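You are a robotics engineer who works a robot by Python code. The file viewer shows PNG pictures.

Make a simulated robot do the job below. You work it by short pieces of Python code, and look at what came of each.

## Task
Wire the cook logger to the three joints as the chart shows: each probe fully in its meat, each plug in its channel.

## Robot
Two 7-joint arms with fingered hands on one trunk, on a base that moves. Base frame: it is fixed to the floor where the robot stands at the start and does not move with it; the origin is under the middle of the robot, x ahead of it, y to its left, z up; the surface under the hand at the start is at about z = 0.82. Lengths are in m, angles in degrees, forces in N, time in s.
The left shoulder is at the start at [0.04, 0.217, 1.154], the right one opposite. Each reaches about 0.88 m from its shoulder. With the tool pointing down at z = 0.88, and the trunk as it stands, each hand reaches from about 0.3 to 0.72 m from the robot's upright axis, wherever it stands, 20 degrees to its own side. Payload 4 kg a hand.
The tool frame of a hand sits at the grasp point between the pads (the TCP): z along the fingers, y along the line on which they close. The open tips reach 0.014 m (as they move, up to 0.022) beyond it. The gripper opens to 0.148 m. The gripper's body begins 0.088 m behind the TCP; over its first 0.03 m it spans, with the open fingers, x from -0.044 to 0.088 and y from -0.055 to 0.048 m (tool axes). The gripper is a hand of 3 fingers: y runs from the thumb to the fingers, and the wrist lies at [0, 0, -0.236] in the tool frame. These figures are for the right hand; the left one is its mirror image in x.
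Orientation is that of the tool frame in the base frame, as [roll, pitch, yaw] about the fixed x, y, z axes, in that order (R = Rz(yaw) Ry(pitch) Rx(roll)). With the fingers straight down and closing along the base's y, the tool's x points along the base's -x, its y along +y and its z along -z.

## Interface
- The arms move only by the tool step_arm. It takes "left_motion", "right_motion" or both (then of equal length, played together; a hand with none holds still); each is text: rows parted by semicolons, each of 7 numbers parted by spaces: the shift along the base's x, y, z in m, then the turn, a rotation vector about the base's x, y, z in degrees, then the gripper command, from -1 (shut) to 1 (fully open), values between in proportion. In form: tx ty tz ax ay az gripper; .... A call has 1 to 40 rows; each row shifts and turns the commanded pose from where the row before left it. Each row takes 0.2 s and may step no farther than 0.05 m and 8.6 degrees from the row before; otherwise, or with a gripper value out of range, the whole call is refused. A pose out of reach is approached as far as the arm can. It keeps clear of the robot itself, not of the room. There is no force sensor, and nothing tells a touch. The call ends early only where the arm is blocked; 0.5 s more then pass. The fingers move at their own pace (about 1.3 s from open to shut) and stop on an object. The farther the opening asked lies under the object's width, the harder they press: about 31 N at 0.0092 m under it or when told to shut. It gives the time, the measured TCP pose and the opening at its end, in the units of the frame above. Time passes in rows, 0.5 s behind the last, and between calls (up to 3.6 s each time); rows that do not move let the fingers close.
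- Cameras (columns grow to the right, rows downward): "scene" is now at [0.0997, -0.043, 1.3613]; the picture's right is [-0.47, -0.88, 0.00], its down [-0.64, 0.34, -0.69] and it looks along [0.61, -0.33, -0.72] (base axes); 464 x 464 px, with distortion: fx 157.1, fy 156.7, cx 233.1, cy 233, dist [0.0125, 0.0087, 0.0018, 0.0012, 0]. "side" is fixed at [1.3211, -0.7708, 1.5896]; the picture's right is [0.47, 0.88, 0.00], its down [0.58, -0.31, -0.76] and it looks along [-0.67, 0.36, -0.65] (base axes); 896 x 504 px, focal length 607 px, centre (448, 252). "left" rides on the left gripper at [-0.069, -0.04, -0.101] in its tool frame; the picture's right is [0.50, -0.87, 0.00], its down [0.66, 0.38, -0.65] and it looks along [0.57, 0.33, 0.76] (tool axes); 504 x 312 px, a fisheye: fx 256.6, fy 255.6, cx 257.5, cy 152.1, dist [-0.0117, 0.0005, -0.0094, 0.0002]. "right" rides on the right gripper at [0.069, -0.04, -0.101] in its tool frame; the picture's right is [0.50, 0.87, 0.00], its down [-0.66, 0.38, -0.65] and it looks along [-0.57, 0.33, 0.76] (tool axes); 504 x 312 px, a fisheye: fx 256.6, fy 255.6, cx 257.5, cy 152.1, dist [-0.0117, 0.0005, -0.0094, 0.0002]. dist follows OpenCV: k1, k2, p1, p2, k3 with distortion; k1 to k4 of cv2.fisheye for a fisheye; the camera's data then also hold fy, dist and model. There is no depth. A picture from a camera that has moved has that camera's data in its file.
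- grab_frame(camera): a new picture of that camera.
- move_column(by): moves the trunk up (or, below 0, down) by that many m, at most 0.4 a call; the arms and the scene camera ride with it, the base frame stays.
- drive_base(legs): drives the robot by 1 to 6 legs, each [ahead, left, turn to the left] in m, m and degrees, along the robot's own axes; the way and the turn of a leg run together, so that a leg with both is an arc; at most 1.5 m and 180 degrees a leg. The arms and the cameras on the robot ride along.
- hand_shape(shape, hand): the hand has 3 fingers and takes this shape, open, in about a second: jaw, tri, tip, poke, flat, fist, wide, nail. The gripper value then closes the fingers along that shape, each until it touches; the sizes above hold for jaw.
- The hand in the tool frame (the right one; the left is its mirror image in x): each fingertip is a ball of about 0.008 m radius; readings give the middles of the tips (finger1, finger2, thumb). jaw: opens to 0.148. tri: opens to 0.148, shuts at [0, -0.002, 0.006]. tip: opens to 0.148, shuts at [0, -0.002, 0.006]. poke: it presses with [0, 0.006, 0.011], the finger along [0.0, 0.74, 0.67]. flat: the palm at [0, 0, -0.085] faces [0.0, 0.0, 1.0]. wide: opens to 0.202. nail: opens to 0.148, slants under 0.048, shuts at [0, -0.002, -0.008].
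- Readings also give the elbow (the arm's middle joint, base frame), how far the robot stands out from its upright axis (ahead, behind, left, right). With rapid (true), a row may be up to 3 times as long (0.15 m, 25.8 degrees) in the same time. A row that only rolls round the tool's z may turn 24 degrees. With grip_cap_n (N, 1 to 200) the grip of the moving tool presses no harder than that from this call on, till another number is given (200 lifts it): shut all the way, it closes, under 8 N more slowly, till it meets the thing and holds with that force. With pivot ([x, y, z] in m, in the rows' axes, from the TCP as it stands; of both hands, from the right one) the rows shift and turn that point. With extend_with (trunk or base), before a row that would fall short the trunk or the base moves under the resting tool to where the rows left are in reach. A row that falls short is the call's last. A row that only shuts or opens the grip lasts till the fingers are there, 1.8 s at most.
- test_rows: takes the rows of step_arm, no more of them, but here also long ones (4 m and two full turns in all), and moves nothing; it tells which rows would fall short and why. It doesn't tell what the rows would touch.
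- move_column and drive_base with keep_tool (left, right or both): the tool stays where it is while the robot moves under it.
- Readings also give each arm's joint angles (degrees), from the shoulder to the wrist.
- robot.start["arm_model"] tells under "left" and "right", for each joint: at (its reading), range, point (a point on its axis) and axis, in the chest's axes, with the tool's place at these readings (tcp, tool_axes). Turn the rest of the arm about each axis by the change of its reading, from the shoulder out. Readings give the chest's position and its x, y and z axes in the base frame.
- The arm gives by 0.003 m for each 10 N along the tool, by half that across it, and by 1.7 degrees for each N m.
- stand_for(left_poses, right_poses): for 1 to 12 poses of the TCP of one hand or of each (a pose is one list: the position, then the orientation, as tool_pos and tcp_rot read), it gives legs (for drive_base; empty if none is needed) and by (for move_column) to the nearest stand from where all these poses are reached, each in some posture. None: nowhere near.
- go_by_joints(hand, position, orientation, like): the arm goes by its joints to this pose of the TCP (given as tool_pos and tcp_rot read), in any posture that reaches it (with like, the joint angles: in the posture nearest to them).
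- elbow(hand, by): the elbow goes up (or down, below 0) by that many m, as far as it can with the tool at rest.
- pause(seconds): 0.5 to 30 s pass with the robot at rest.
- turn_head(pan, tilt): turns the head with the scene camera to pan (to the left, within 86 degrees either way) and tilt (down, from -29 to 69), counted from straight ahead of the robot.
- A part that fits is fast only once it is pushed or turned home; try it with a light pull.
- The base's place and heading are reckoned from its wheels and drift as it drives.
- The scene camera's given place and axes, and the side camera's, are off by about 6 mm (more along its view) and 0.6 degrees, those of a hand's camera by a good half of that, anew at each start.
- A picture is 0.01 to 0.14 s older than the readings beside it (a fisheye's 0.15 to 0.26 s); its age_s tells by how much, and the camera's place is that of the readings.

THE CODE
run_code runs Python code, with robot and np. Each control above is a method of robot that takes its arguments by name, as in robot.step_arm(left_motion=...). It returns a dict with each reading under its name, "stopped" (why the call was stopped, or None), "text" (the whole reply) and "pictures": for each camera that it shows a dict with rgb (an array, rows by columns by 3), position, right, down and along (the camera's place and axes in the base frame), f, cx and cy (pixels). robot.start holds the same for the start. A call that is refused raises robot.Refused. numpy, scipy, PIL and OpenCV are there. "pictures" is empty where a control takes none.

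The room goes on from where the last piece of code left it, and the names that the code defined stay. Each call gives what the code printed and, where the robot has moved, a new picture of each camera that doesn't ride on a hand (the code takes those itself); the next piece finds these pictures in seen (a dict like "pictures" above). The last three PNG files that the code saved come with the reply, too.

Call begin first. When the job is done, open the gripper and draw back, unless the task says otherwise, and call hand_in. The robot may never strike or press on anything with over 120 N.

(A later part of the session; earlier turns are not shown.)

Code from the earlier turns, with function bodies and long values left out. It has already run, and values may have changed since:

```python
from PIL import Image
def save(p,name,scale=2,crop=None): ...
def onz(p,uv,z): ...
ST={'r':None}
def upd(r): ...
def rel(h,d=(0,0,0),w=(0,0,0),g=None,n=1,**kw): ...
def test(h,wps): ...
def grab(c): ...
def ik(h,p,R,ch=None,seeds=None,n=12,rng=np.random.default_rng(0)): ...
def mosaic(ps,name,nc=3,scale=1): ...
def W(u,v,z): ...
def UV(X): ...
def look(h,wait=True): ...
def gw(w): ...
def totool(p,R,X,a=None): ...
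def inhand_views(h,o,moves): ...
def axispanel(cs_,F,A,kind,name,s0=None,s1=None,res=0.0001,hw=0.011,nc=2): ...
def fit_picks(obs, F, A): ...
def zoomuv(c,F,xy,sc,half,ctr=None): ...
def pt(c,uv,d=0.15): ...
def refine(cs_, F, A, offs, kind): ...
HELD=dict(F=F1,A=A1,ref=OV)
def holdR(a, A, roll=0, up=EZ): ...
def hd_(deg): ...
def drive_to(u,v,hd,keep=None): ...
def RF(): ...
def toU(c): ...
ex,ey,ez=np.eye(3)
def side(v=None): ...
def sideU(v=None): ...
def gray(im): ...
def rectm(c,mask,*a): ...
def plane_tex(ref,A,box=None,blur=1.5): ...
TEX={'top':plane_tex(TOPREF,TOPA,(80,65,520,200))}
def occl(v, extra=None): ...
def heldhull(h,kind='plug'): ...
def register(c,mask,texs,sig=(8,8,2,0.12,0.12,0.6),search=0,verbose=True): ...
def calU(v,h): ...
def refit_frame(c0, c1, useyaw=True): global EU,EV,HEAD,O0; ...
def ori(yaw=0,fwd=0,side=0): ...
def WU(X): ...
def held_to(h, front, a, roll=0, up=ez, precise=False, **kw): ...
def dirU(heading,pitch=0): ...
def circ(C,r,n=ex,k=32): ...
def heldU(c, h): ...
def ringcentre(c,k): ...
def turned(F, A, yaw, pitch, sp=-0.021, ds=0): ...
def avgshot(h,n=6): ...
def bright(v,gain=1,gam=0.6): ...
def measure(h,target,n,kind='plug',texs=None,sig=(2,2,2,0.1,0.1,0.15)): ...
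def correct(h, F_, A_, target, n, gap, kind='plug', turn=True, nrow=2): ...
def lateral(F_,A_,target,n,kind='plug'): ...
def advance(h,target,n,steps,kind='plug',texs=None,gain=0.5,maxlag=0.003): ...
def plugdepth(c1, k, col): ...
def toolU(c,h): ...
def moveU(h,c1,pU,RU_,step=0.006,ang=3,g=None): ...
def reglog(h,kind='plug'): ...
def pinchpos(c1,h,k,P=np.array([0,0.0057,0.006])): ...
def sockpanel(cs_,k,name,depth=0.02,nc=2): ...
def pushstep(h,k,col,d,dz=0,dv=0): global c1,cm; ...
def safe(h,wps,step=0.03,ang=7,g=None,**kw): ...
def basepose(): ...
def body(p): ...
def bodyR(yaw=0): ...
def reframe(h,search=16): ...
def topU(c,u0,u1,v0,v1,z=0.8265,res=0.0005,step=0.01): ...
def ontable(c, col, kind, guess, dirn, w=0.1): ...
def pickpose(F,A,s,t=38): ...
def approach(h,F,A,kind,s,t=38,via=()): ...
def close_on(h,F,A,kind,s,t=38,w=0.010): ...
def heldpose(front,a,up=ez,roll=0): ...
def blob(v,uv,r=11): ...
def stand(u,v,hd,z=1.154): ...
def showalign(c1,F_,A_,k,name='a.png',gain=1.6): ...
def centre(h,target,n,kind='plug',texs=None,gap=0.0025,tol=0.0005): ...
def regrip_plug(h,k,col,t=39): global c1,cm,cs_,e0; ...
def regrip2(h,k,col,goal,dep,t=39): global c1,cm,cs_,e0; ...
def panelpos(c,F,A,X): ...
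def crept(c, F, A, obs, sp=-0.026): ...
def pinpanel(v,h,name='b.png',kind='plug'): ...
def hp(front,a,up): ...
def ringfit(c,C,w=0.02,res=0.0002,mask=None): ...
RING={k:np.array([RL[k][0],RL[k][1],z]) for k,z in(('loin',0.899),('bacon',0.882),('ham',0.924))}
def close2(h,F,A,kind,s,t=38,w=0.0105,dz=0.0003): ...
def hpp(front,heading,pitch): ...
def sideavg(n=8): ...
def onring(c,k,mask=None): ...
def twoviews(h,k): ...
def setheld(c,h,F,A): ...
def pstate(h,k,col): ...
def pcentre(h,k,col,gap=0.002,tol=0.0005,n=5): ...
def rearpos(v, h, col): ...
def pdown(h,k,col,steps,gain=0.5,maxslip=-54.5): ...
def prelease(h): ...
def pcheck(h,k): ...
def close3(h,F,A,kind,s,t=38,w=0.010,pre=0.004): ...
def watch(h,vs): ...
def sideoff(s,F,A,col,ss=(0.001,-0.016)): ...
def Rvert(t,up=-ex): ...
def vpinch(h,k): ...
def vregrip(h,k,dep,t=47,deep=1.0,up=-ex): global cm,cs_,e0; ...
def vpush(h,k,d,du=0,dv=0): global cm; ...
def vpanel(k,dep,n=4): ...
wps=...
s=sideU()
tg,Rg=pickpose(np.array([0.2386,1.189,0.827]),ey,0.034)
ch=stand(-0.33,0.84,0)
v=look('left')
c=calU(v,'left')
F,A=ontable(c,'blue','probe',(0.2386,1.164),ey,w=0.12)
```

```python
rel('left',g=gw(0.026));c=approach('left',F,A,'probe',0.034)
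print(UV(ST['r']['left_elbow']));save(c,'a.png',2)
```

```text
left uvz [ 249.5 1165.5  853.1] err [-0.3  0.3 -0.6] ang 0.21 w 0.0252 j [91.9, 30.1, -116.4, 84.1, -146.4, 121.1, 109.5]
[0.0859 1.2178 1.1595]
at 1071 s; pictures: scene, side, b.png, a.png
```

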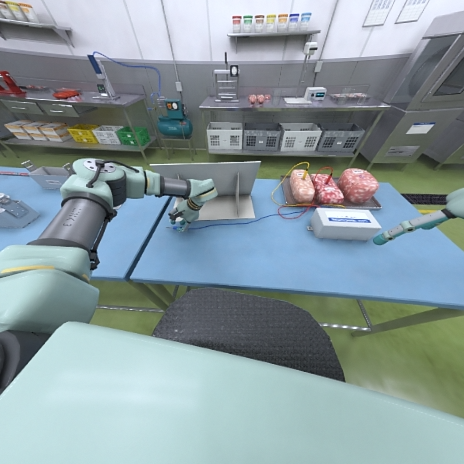

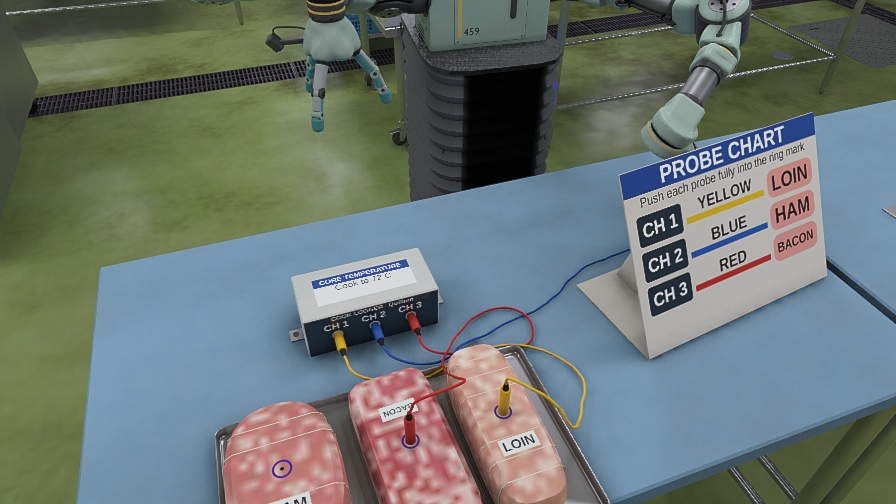

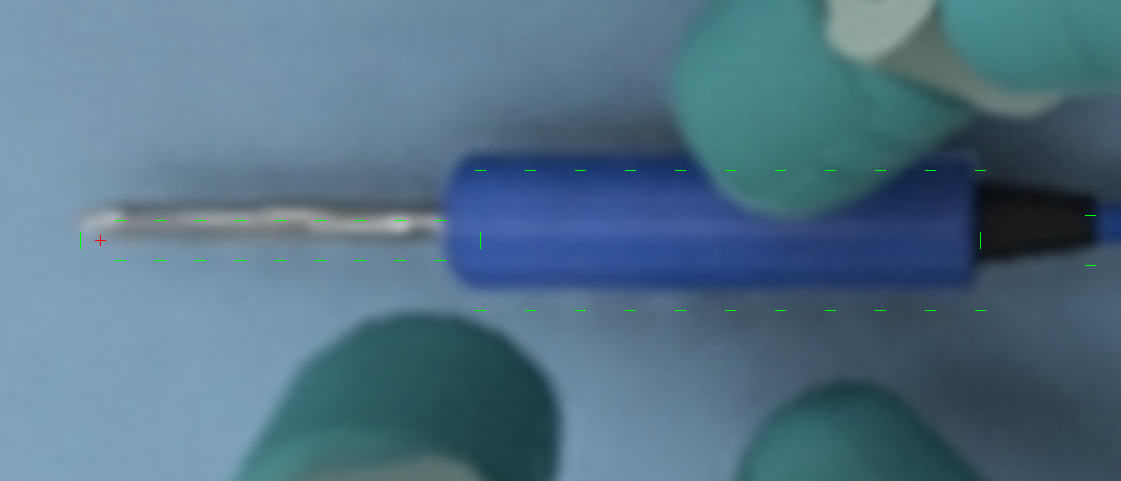

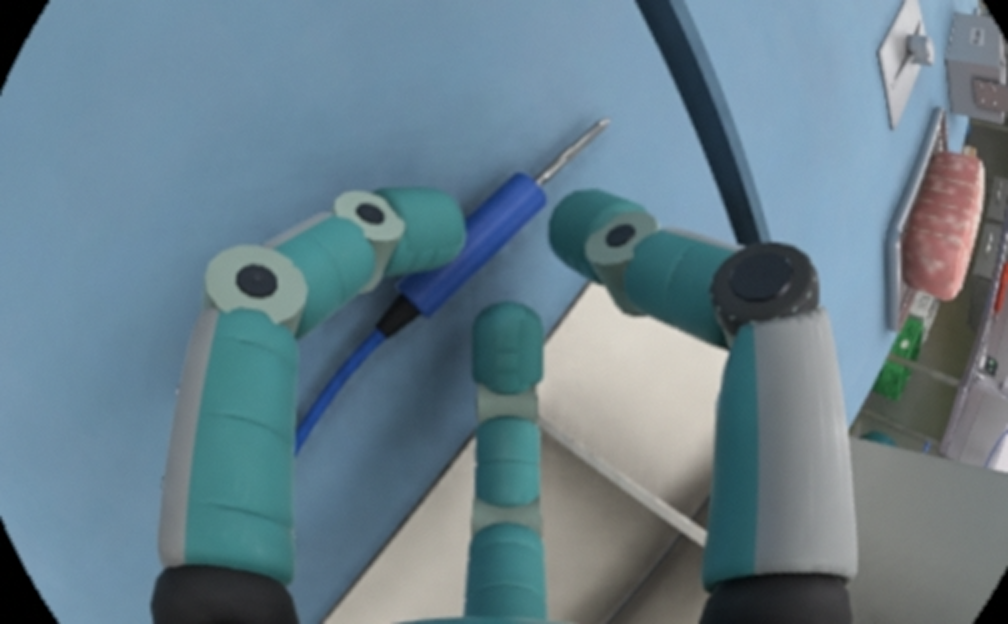

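```python
F=F+np.array([-0.0017,0.0003,0])
close3('left',F,A,'probe',0.034,pre=0.0045);print(HELD['F'],HELD['A'])
```

```text
left uvz [ 248.3 1165.4  841.7] err [ 0.2 -0.  -0. ] ang 0.40 w 0.0252 j [90.4, 30.3, -115.9, 83.9, -146.8, 120.1, 110.4]
closing at [ 0.9 -0.2  0.5]
0.0153 [[-0.0108, 0.002, 0.0035], [0.0104, 0.0018, 0.0036], [0.0003, -0.0061, 0.0008]]
0.0139 [[-0.0108, 0.002, 0.0035], [0.0109, 0.0021, 0.0048], [-0.0002, -0.0056, 0.0012]]
[-0.0007 -0.018   0.0282] [ 0.0051 -0.7915  0.6111]
at 1079 s; pictures: scene, side, b.png
```

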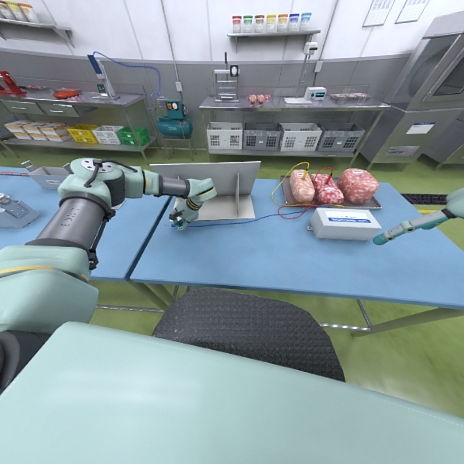

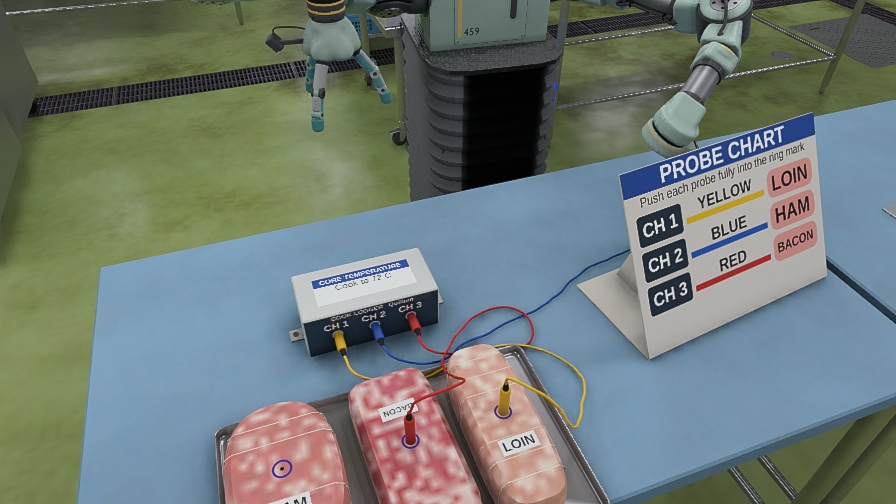

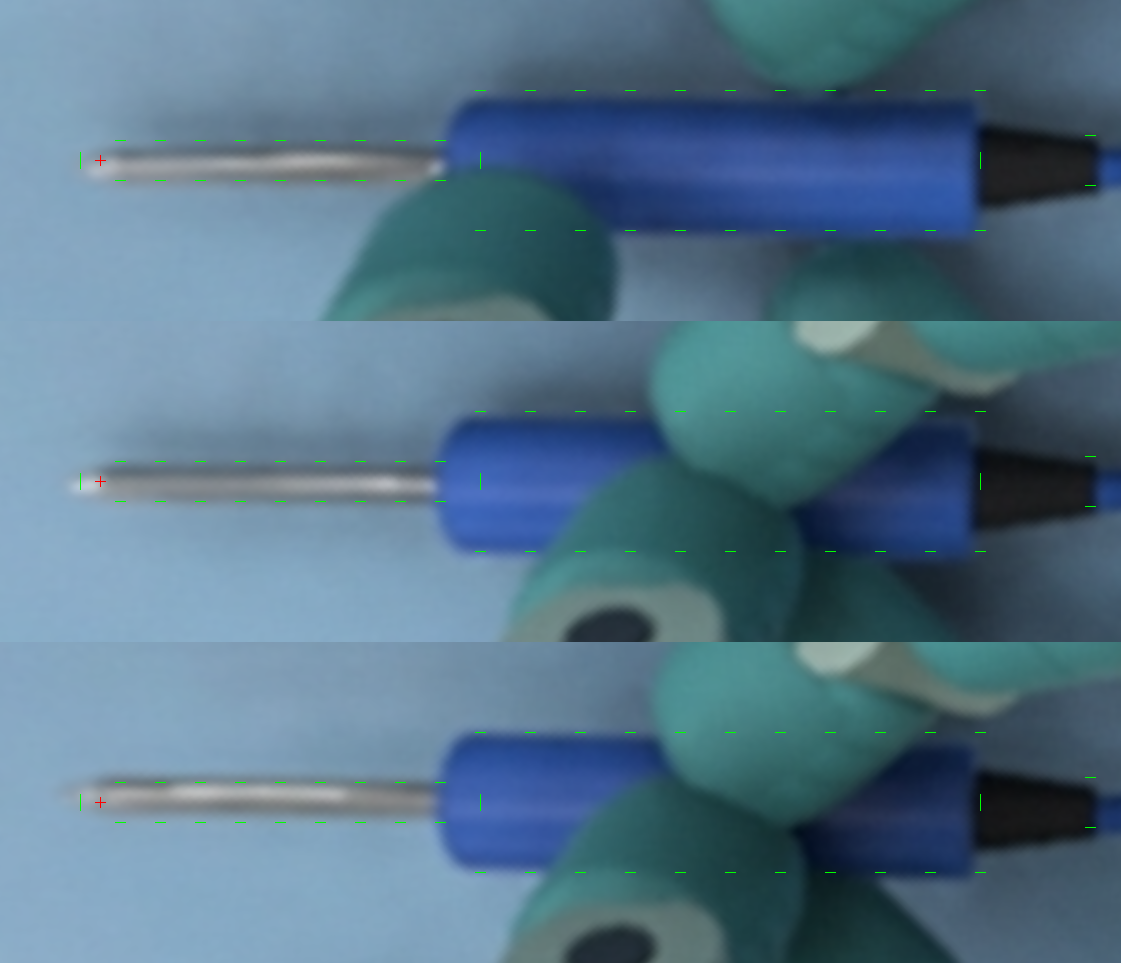

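```python
vs=[];watch('left',vs)
Fr,Ar=crept(vs[-1],HELD['F'],HELD['A'],[(0.040,1.5,-0.9),(0.001,0.3,-0.1),(-0.05,0.5,0.8)],sp=-0.032);HELD['F'],HELD['A']=Fr,Ar
wps=[hpp([0.21,1.15,0.86],85,5),hpp([0.16,1.09,0.875],70,20),hpp([0.17,1.04,0.88],30,28),hpp([0.20,0.99,0.88],-10,28),hpp([0.22,0.93,0.88],-50,25),hpp([0.23,0.86,0.88],-85,20)]
print(test('left',wps))
for w_ in wps:
    if not safe('left',[w_],step=0.015,ang=5): break
    watch('left',vs)
    if ST['r']['left_width']<0.0128: break
axispanel(vs[1:],HELD['F'],HELD['A'],'probe','b.png',nc=1,hw=0.009)
```

```text
0.0139 [[-0.0108, 0.002, 0.0035], [0.0109, 0.0021, 0.0048], [-0.0002, -0.0056, 0.0012]]
yaw,pitch,ds,dx,dup [-1.47  0.47  0.28  0.35  0.27] [ 0.1 -0.3 -0.4  1.  -0.3 -0.8 -0.5  0.2  0.3  1.2  0.7]
every row is in reach
left fingertips at the last pose, as now bent (base frame): [[0.637, -0.097, 0.898], [0.616, -0.096, 0.896], [0.626, -0.103, 0.901]]
left [0.209 1.118 0.875] [94.5, 32.1, -112.8, 98.9, -144.8, 122.9, 113.1]
0.0139 [[-0.0108, 0.002, 0.0035], [0.0109, 0.0021, 0.0048], [-0.0002, -0.0056, 0.0012]]
left [0.151 1.067 0.894] [93.5, 39.4, -102.2, 117.6, -139.3, 116.9, 113.1]
0.0139 [[-0.0108, 0.002, 0.0035], [0.0109, 0.0021, 0.0048], [-0.0002, -0.0056, 0.0012]]
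left [0.15  1.028 0.904] [94.7, 41.3, -100.4, 120.7, -131.7, 102.9, 81.4]
0.0139 [[-0.0108, 0.002, 0.0035], [0.0109, 0.0021, 0.0048], [-0.0002, -0.0056, 0.0012]]
left [0.178 0.992 0.905] [96.7, 38.2, -103.1, 114.8, -125.9, 92.2, 44.0]
0.0139 [[-0.0108, 0.002, 0.0035], [0.0109, 0.0021, 0.0048], [-0.0002, -0.0056, 0.0012]]
left [0.205 0.947 0.905] [96.2, 34.8, -103.2, 106.3, -116.6, 80.8, 2.7]
0.0139 [[-0.0108, 0.002, 0.0035], [0.0109, 0.0021, 0.0048], [-0.0002, -0.0056, 0.0012]]
left [0.228 0.886 0.901] [94.6, 27.6, -102.3, 92.2, -101.8, 74.3, -40.2]
0.0139 [[-0.0108, 0.002, 0.0035], [0.0109, 0.0021, 0.0048], [-0.0002, -0.0056, 0.0012]]
at 1095 s; pictures: scene, side, b.png
```

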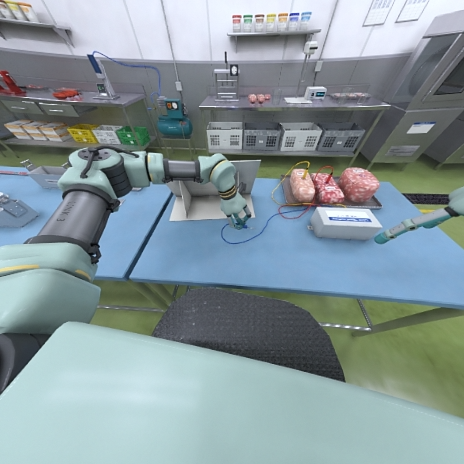

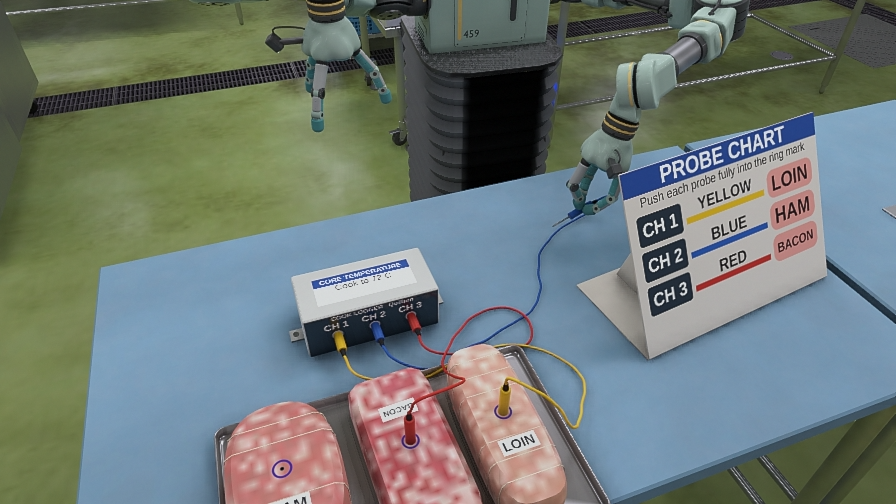

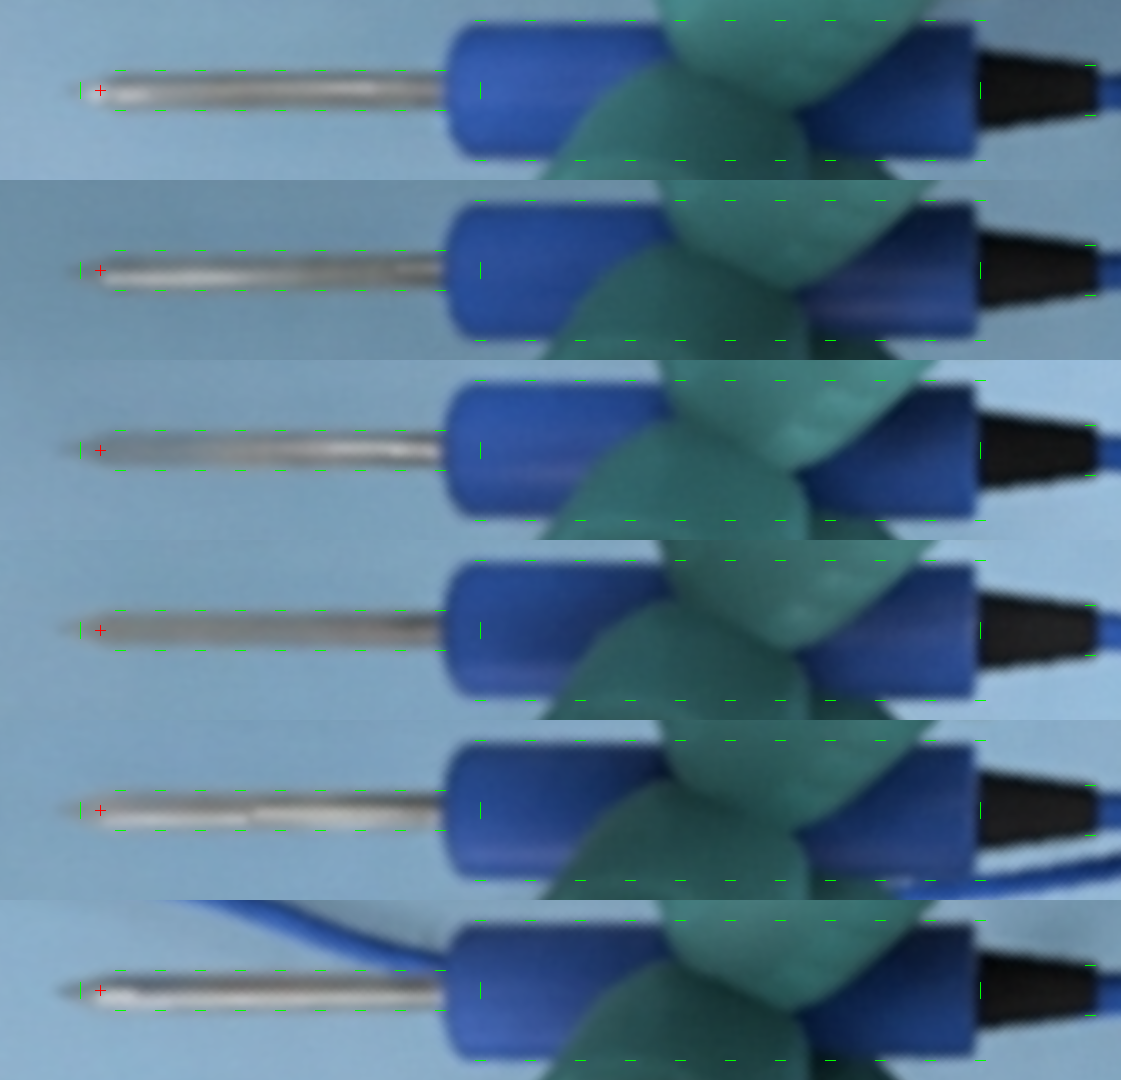

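```python
r=drive_to(-0.30,0.62,-18,keep='left');print(r['left_joint angles'])
vs=[]
for w_ in[hpp([0.24,0.74,0.90],-88,22),hpp([0.25,0.62,0.94],-88,25)]:
    if not safe('left',[w_],step=0.015,ang=5): break
    watch('left',vs)
r=drive_to(-0.287,0.32,-26,keep='left');print(r['left_joint angles'])
upd(robot.turn_head(pan=25,tilt=48))
watch('left',vs);save(vs[-1],'a.png',2)
axispanel(vs,HELD['F'],HELD['A'],'probe','b.png',nc=1,hw=0.009)
```

```text
base (array([-0.2981,  0.6115]), np.float64(-17.82912965710985)) R [-0.052  0.154  1.081] [127.5, 68.5, -104.2, 116.2, -114.9, 128.7, 32.6] L [0.226 0.881 0.9  ]
[99.1, 80.8, -105.7, 106.9, -102.6, 83.7, -69.7]
left [0.239 0.765 0.923] [98.5, 65.2, -101.8, 109.5, -105.7, 84.1, -53.4]
0.0139 [[-0.0108, 0.002, 0.0035], [0.0109, 0.0021, 0.0048], [-0.0002, -0.0056, 0.0012]]
left [0.248 0.642 0.962] [100.5, 45.7, -99.2, 103.1, -106.7, 89.1, -41.6]
0.0139 [[-0.0108, 0.002, 0.0035], [0.0109, 0.0021, 0.0048], [-0.0002, -0.0056, 0.0012]]
base (array([-0.2898,  0.3185]), np.float64(-26.229129657109848)) R [-0.11  -0.173  1.081] [126.5, 68.8, -104.2, 116.8, -115.0, 127.6, 33.5] L [0.248 0.637 0.963]
[106.2, 95.1, -98.5, 104.6, -115.5, 110.0, -88.6]
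0.0139 [[-0.0108, 0.002, 0.0035], [0.0109, 0.0021, 0.0048], [-0.0002, -0.0056, 0.0012]]
at 1115 s; pictures: scene, side, a.png, b.png
```

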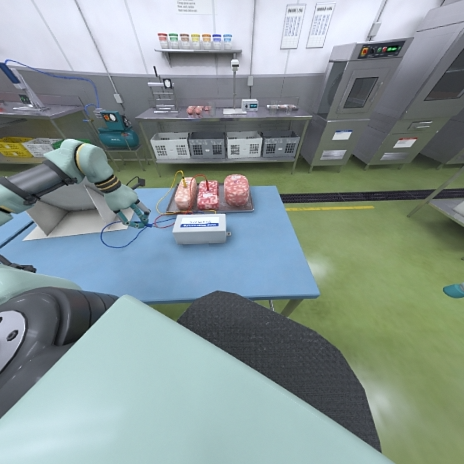

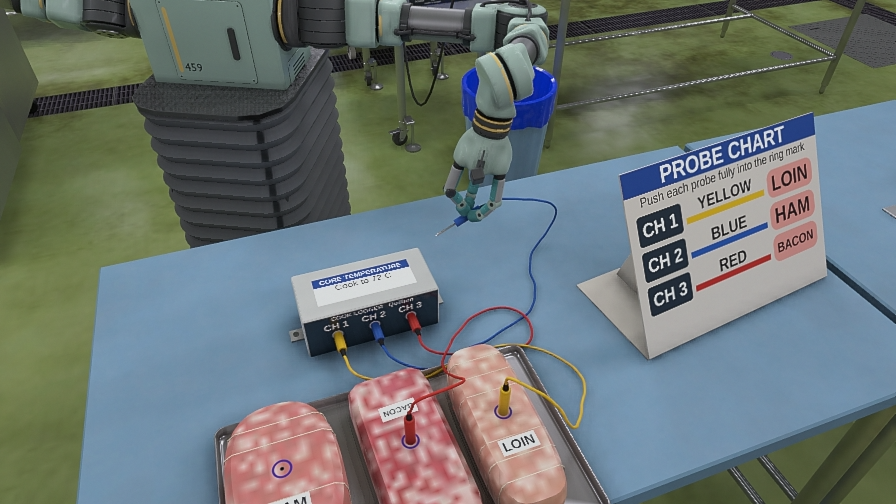

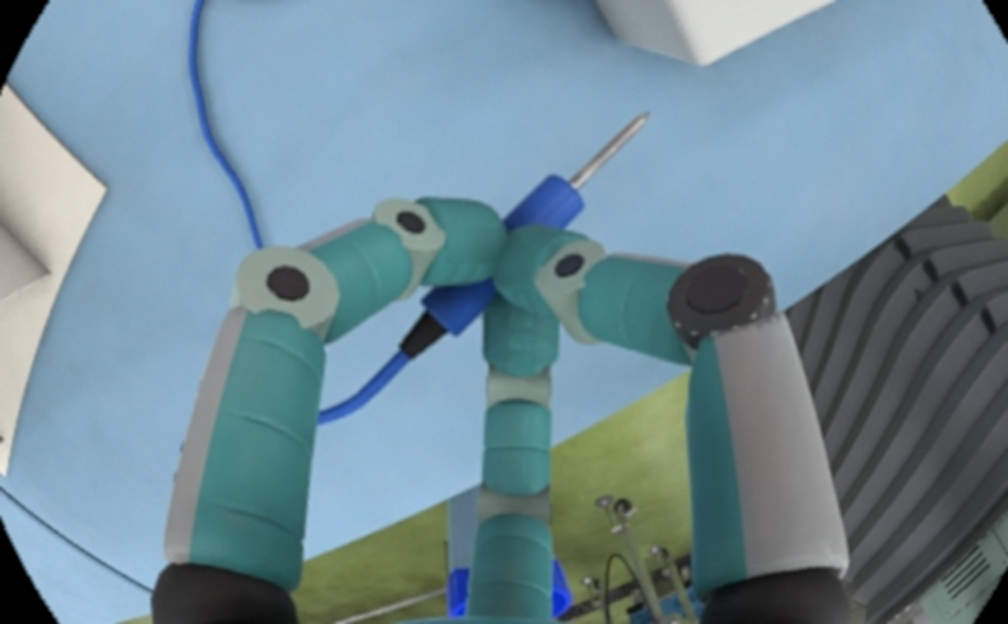

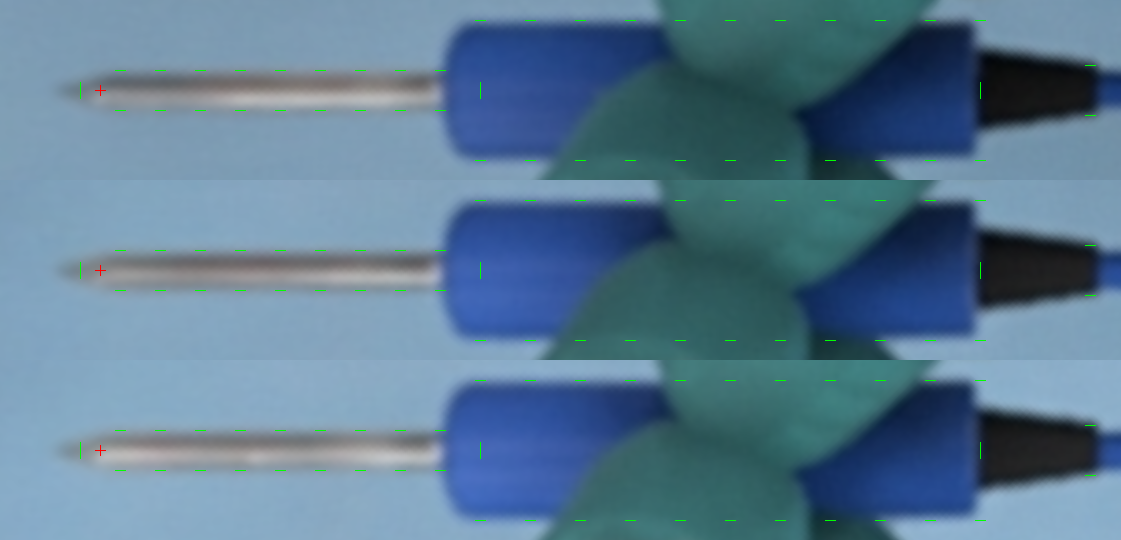

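```python
print(safe('left',[hpp([0.30,0.53,0.955],-85,20),hpp([0.345,0.43,0.955],-85,15)],step=0.015,ang=5))
v=look('left');c=calU(v,'left');c1,x=register(c,occl(v,heldhull('left','probe')),[TEX['top']],search=16);refit_frame(c,c1);print(basepose())
save(v,'a.png',2);save(sideU(),'b.png',3,(250,180,640,480))
```

```text
left [0.341 0.458 0.973] [97.1, 71.3, -93.2, 93.2, -100.9, 90.3, -66.5]
True
reg [-1.54 -4.93 -0.1  -0.01  0.04 -0.68] ncc 0.928 [3327]
frame [ 0.2989 -0.949   0.    ] -6.386195207963121
(array([-0.293,  0.322]), np.float64(-26.913804792036878))
at 1120 s; pictures: scene, side, a.png, b.png
```

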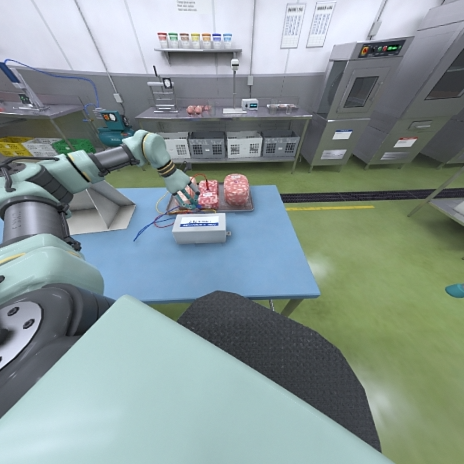

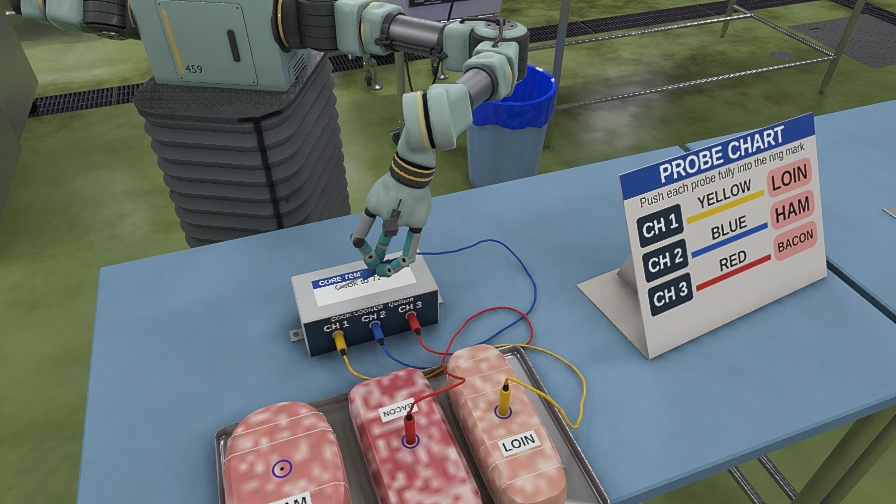

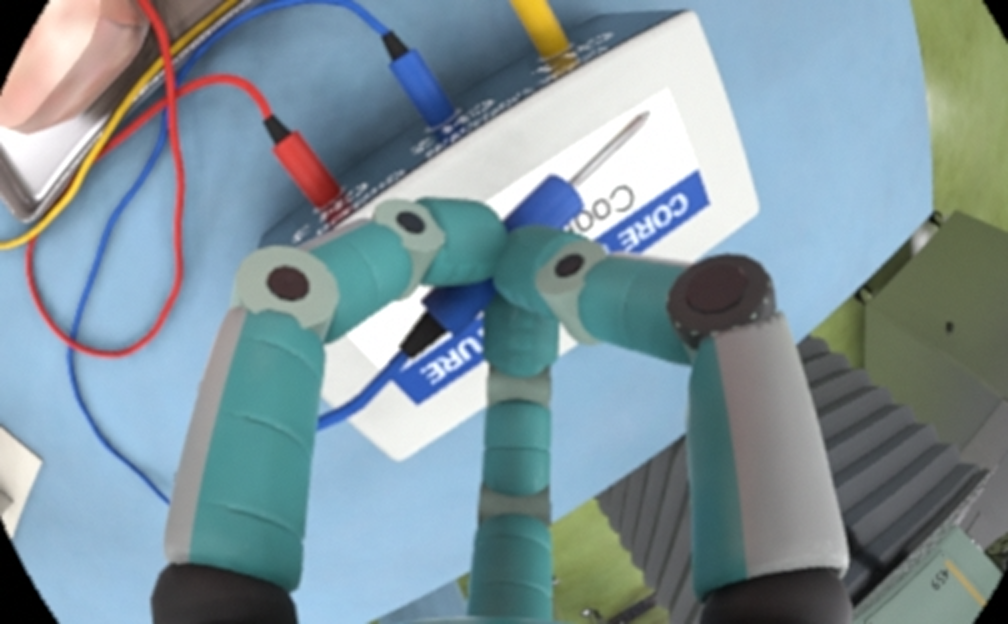

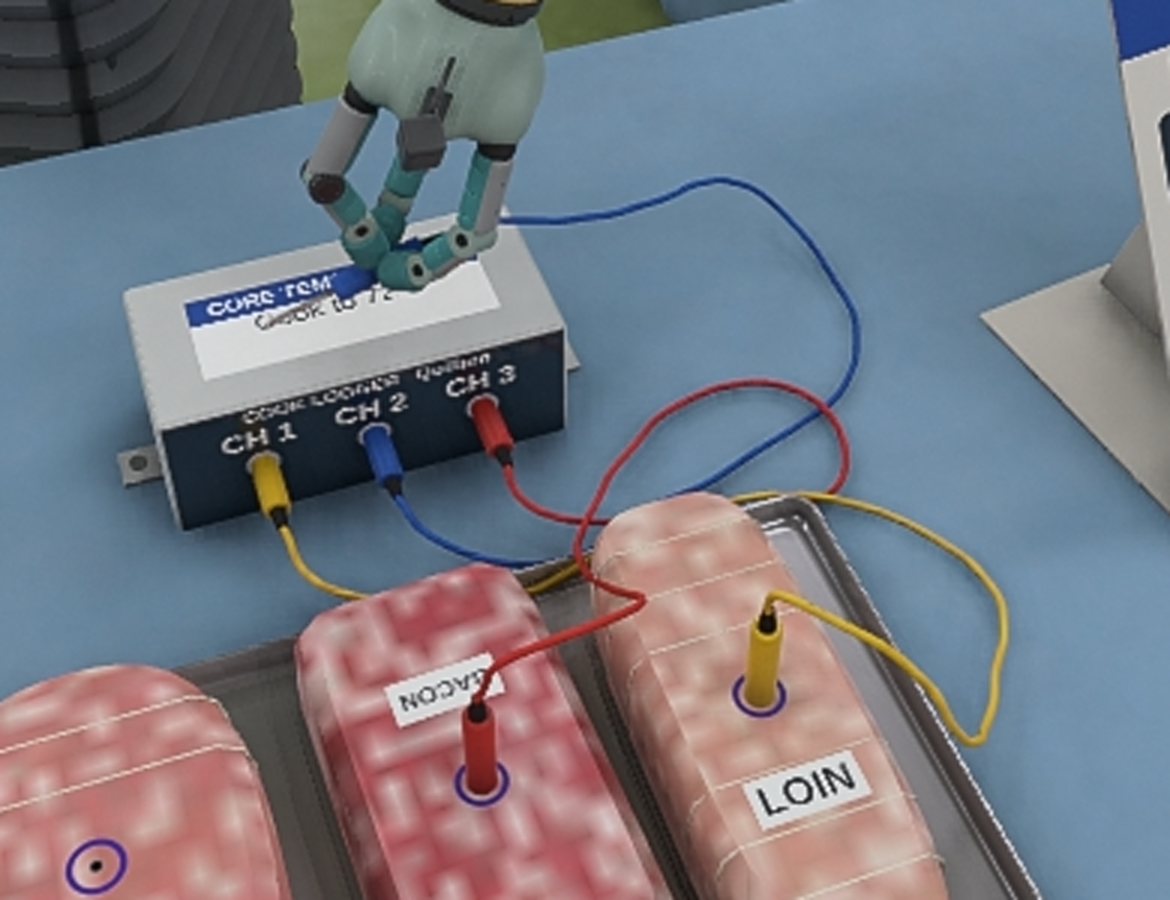

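```python
vs=[];ims=[]
for w_ in[hpp([0.385,0.32,0.95],-85,10),hpp([0.39,0.24,0.94],-88,5),hpp([0.39,0.18,0.93],-90,0)]:
    if not safe('left',[w_],step=0.012,ang=5): break
    watch('left',vs);ims.append(sideU()['rgb'][220:440,200:620])
    if ST['r']['left_width']<0.0128: break
mosaic(ims,'a.png',2,2)
axispanel(vs,HELD['F'],HELD['A'],'probe','b.png',nc=1,hw=0.009)
```

```text
left [0.382 0.349 0.966] [91.9, 57.2, -89.4, 81.6, -97.3, 82.7, -61.5]
0.0139 [[-0.0108, 0.002, 0.0035], [0.0109, 0.0021, 0.0048], [-0.0002, -0.0056, 0.0012]]
left [0.387 0.272 0.954] [87.5, 48.9, -86.2, 76.4, -94.6, 76.8, -61.0]
0.0139 [[-0.0108, 0.002, 0.0035], [0.0109, 0.0021, 0.0048], [-0.0002, -0.0056, 0.0012]]
left [0.39  0.21  0.942] [83.7, 41.9, -83.3, 70.0, -91.9, 72.0, -62.6]
0.0139 [[-0.0108, 0.002, 0.0035], [0.0109, 0.0021, 0.0048], [-0.0002, -0.0056, 0.0012]]
at 1128 s; pictures: scene, side, a.png, b.png
```

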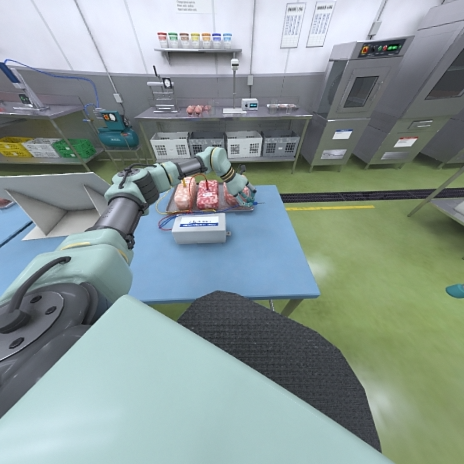

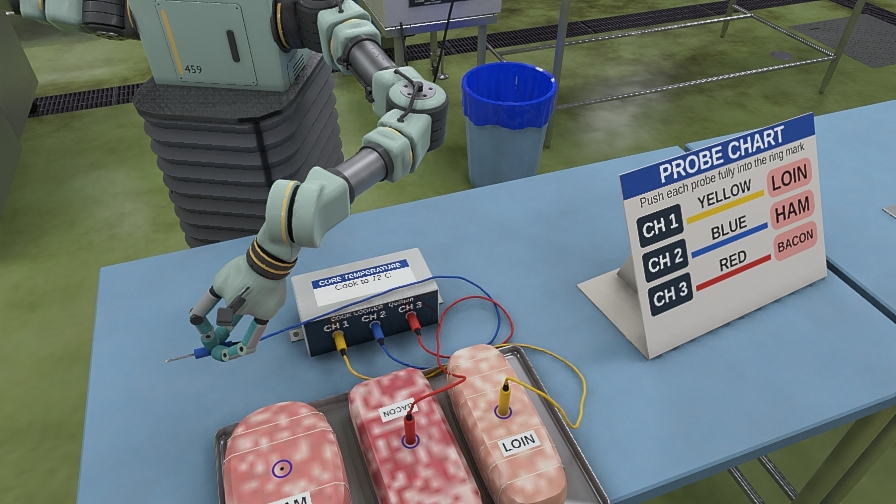

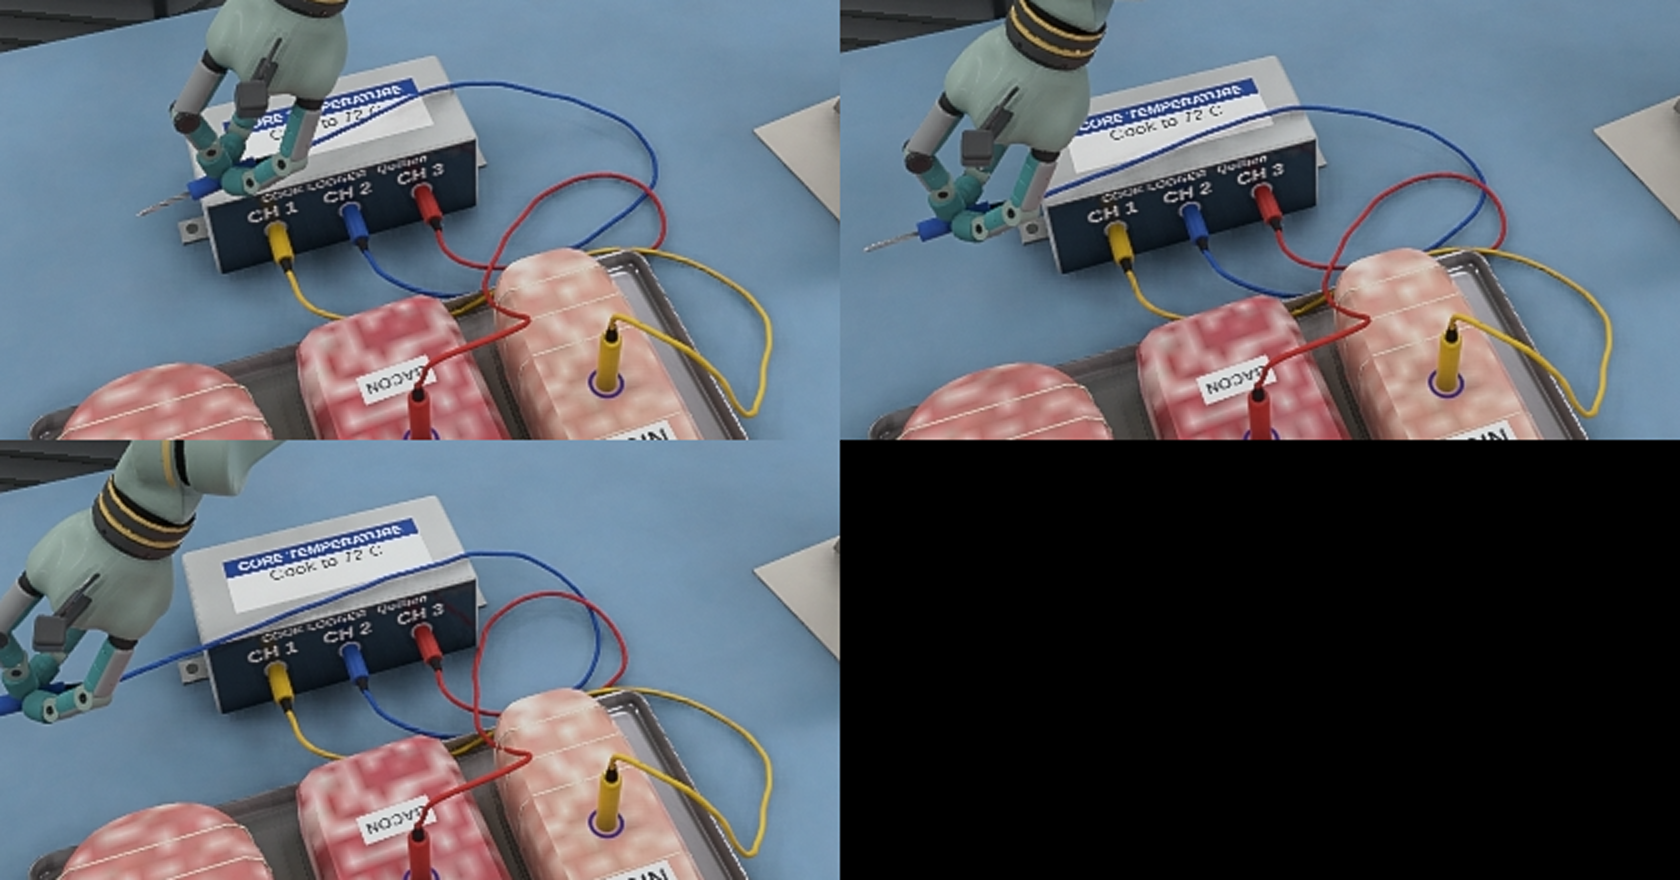

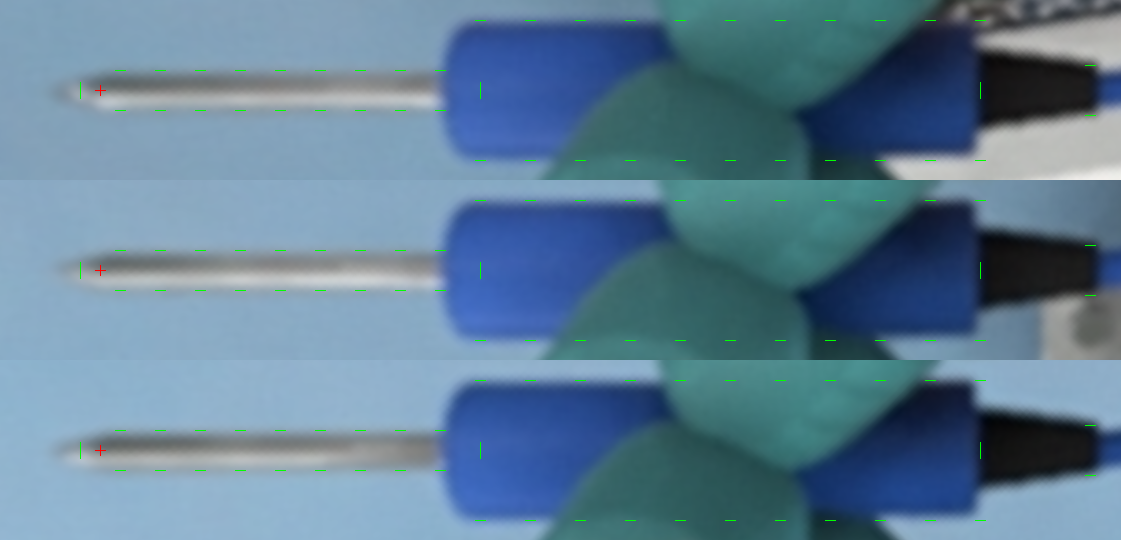

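```python
vs=[];ims=[]
for w_ in[hpp([0.405,0.13,0.94],-88,0),hpp([0.415,0.09,0.945],-86,0),hpp([0.42,0.055,0.95],-86,0)]:
    if not safe('left',[w_],step=0.008,ang=5): break
    watch('left',vs);ims.append(sideU()['rgb'][220:440,200:620])
    if ST['r']['left_width']<0.0128 or (rearpos(vs[-1],'left','blue') or -50)<-52: break
mosaic(ims,'a.png',2,2)
axispanel(vs,HELD['F'],HELD['A'],'probe','b.png',nc=1,hw=0.009)
```

```text
left [0.407 0.16  0.949] [85.2, 33.6, -83.4, 60.6, -92.3, 72.4, -62.4]
0.0139 [[-0.0108, 0.002, 0.0035], [0.0109, 0.0021, 0.0048], [-0.0002, -0.0056, 0.0012]]
left [0.412 0.122 0.956] [86.3, 27.8, -83.6, 54.6, -93.3, 71.4, -59.2]
0.0139 [[-0.0108, 0.002, 0.0035], [0.0109, 0.0021, 0.0048], [-0.0002, -0.0056, 0.0012]]
left [0.416 0.085 0.96 ] [87.2, 20.7, -83.6, 44.8, -92.6, 72.6, -62.4]
0.0139 [[-0.0108, 0.002, 0.0035], [0.0109, 0.0021, 0.0048], [-0.0002, -0.0056, 0.0012]]
at 1135 s; pictures: scene, side, a.png, b.png
```

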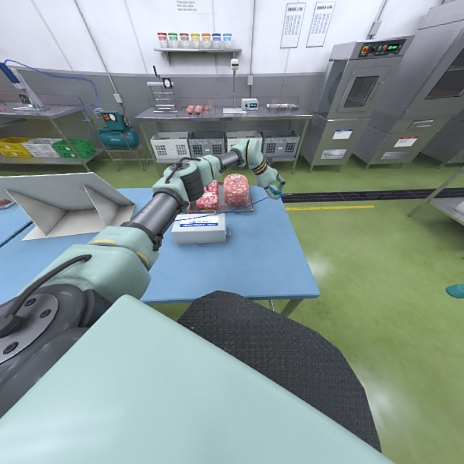

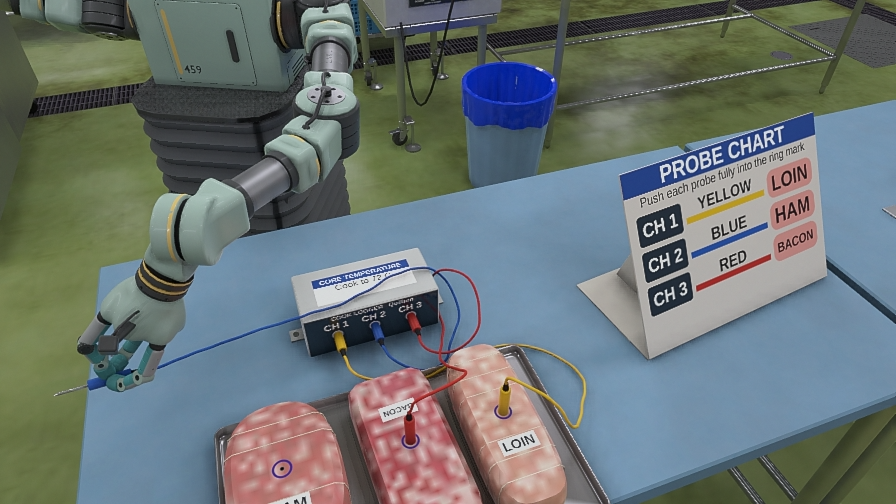

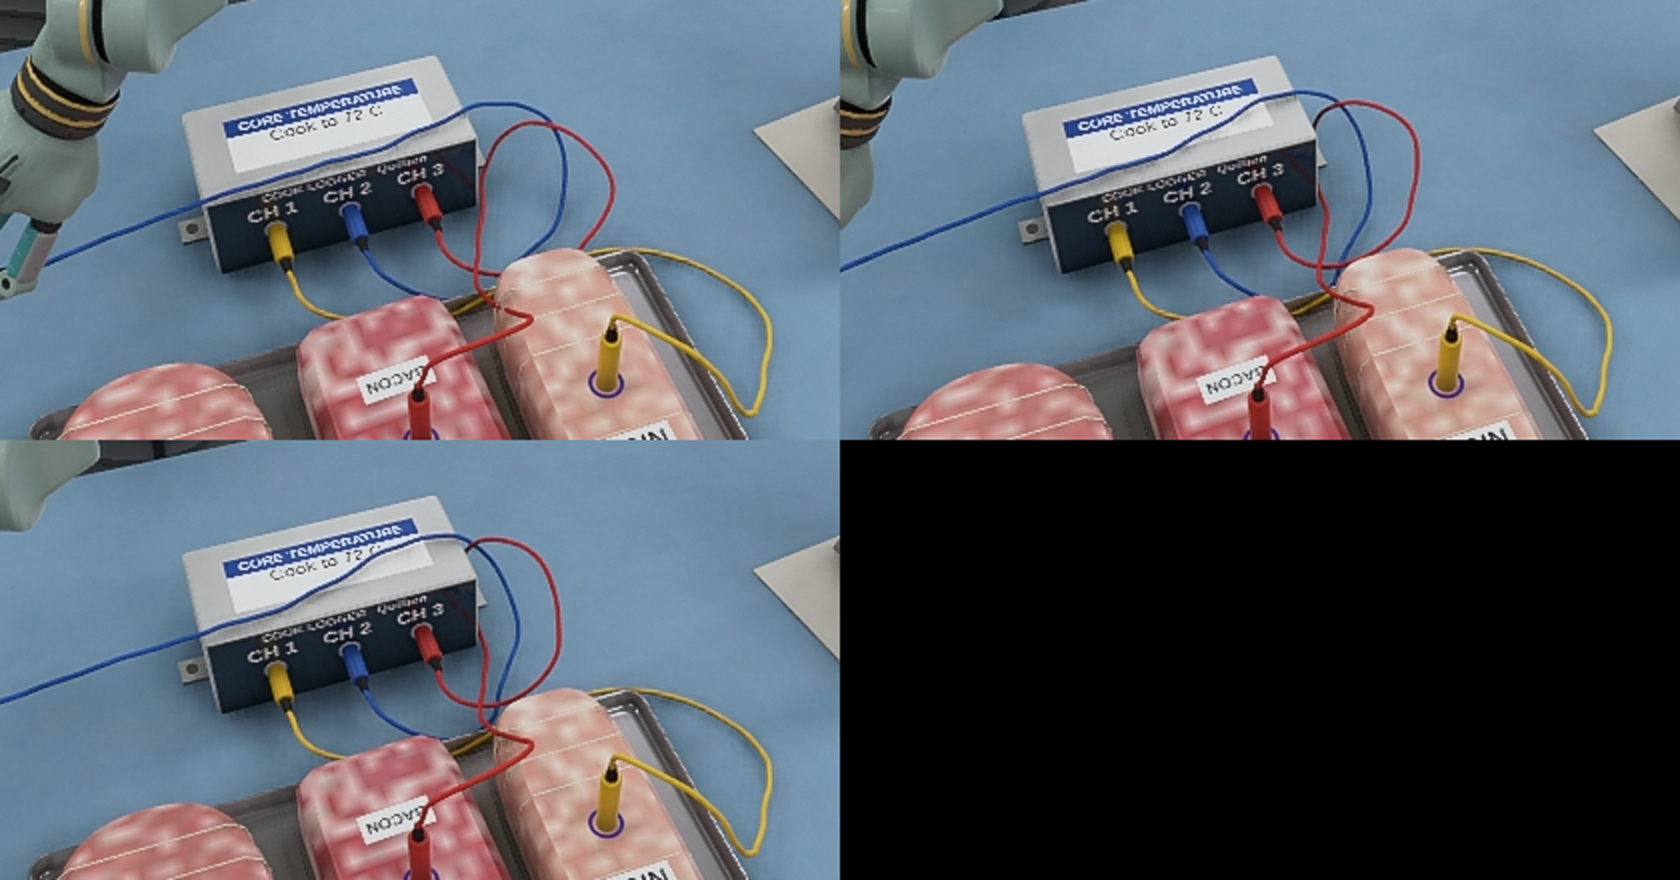

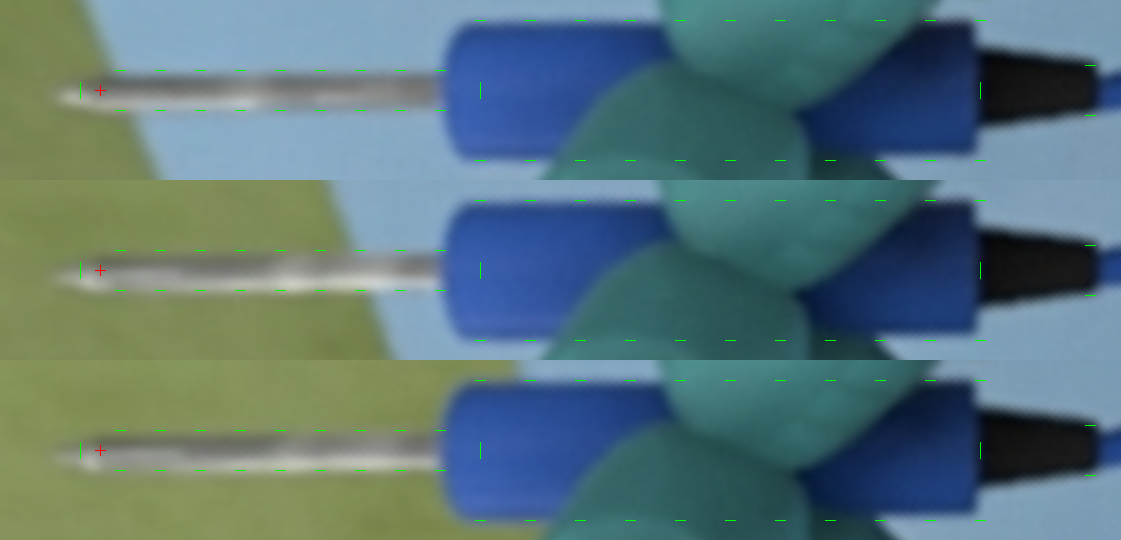

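```python
wps=[hpp([0.41,0.14,0.96],-90,15),hpp([0.39,0.21,0.975],-100,38),hpp([0.41,0.26,0.99],-130,62),hpp([0.47,0.275,1.0],-160,80),hpp([0.55,0.27,1.0],-180,90)]
print(test('left',wps+[hpp(RING['ham']+0.05*ez,-180,90),hpp(RING['ham'],-180,90)]))
vs=[];ims=[]
for w_ in wps:
    if not safe('left',[w_],step=0.012,ang=4): break
    watch('left',vs);ims.append(sideU()['rgb'][240:480,170:590])
    if ST['r']['left_width']<0.0128: break
mosaic(ims[1:],'a.png',2,2)
axispanel(vs,HELD['F'],HELD['A'],'probe','b.png',nc=1,hw=0.009)
```

```text
every row is in reach
left fingertips at the last pose, as now bent (base frame): [[0.916, -0.76, 0.956], [0.92, -0.738, 0.956], [0.912, -0.748, 0.952]]
left [0.409 0.168 0.98 ] [95.4, 24.8, -93.9, 48.7, -97.2, 89.0, -69.1]
0.0139 [[-0.0108, 0.002, 0.0035], [0.0109, 0.0021, 0.0048], [-0.0002, -0.0056, 0.0012]]
left [0.394 0.229 1.004] [104.9, 20.0, -110.4, 47.5, -104.8, 108.1, -84.4]
0.0139 [[-0.0108, 0.002, 0.0035], [0.0109, 0.0021, 0.0048], [-0.0002, -0.0056, 0.0012]]
left [0.41  0.265 1.023] [111.4, 16.9, -123.5, 58.7, -115.4, 107.0, -103.8]
0.0139 [[-0.0108, 0.002, 0.0035], [0.0109, 0.0021, 0.0048], [-0.0002, -0.0056, 0.0012]]
left [0.467 0.274 1.032] [114.3, 22.9, -127.8, 76.0, -130.8, 88.1, -105.8]
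0.0139 [[-0.011, 0.0036, 0.0019], [0.0109, 0.0021, 0.0048], [-0.0002, -0.0056, 0.0012]]
left [0.539 0.271 1.033] [109.9, 29.4, -126.2, 73.7, -139.8, 65.9, -110.9]
0.0139 [[-0.011, 0.0036, 0.0019], [0.011, 0.0013, 0.0039], [-0.0002, -0.0056, 0.0012]]
at 1149 s; pictures: scene, side, a.png, b.png
```

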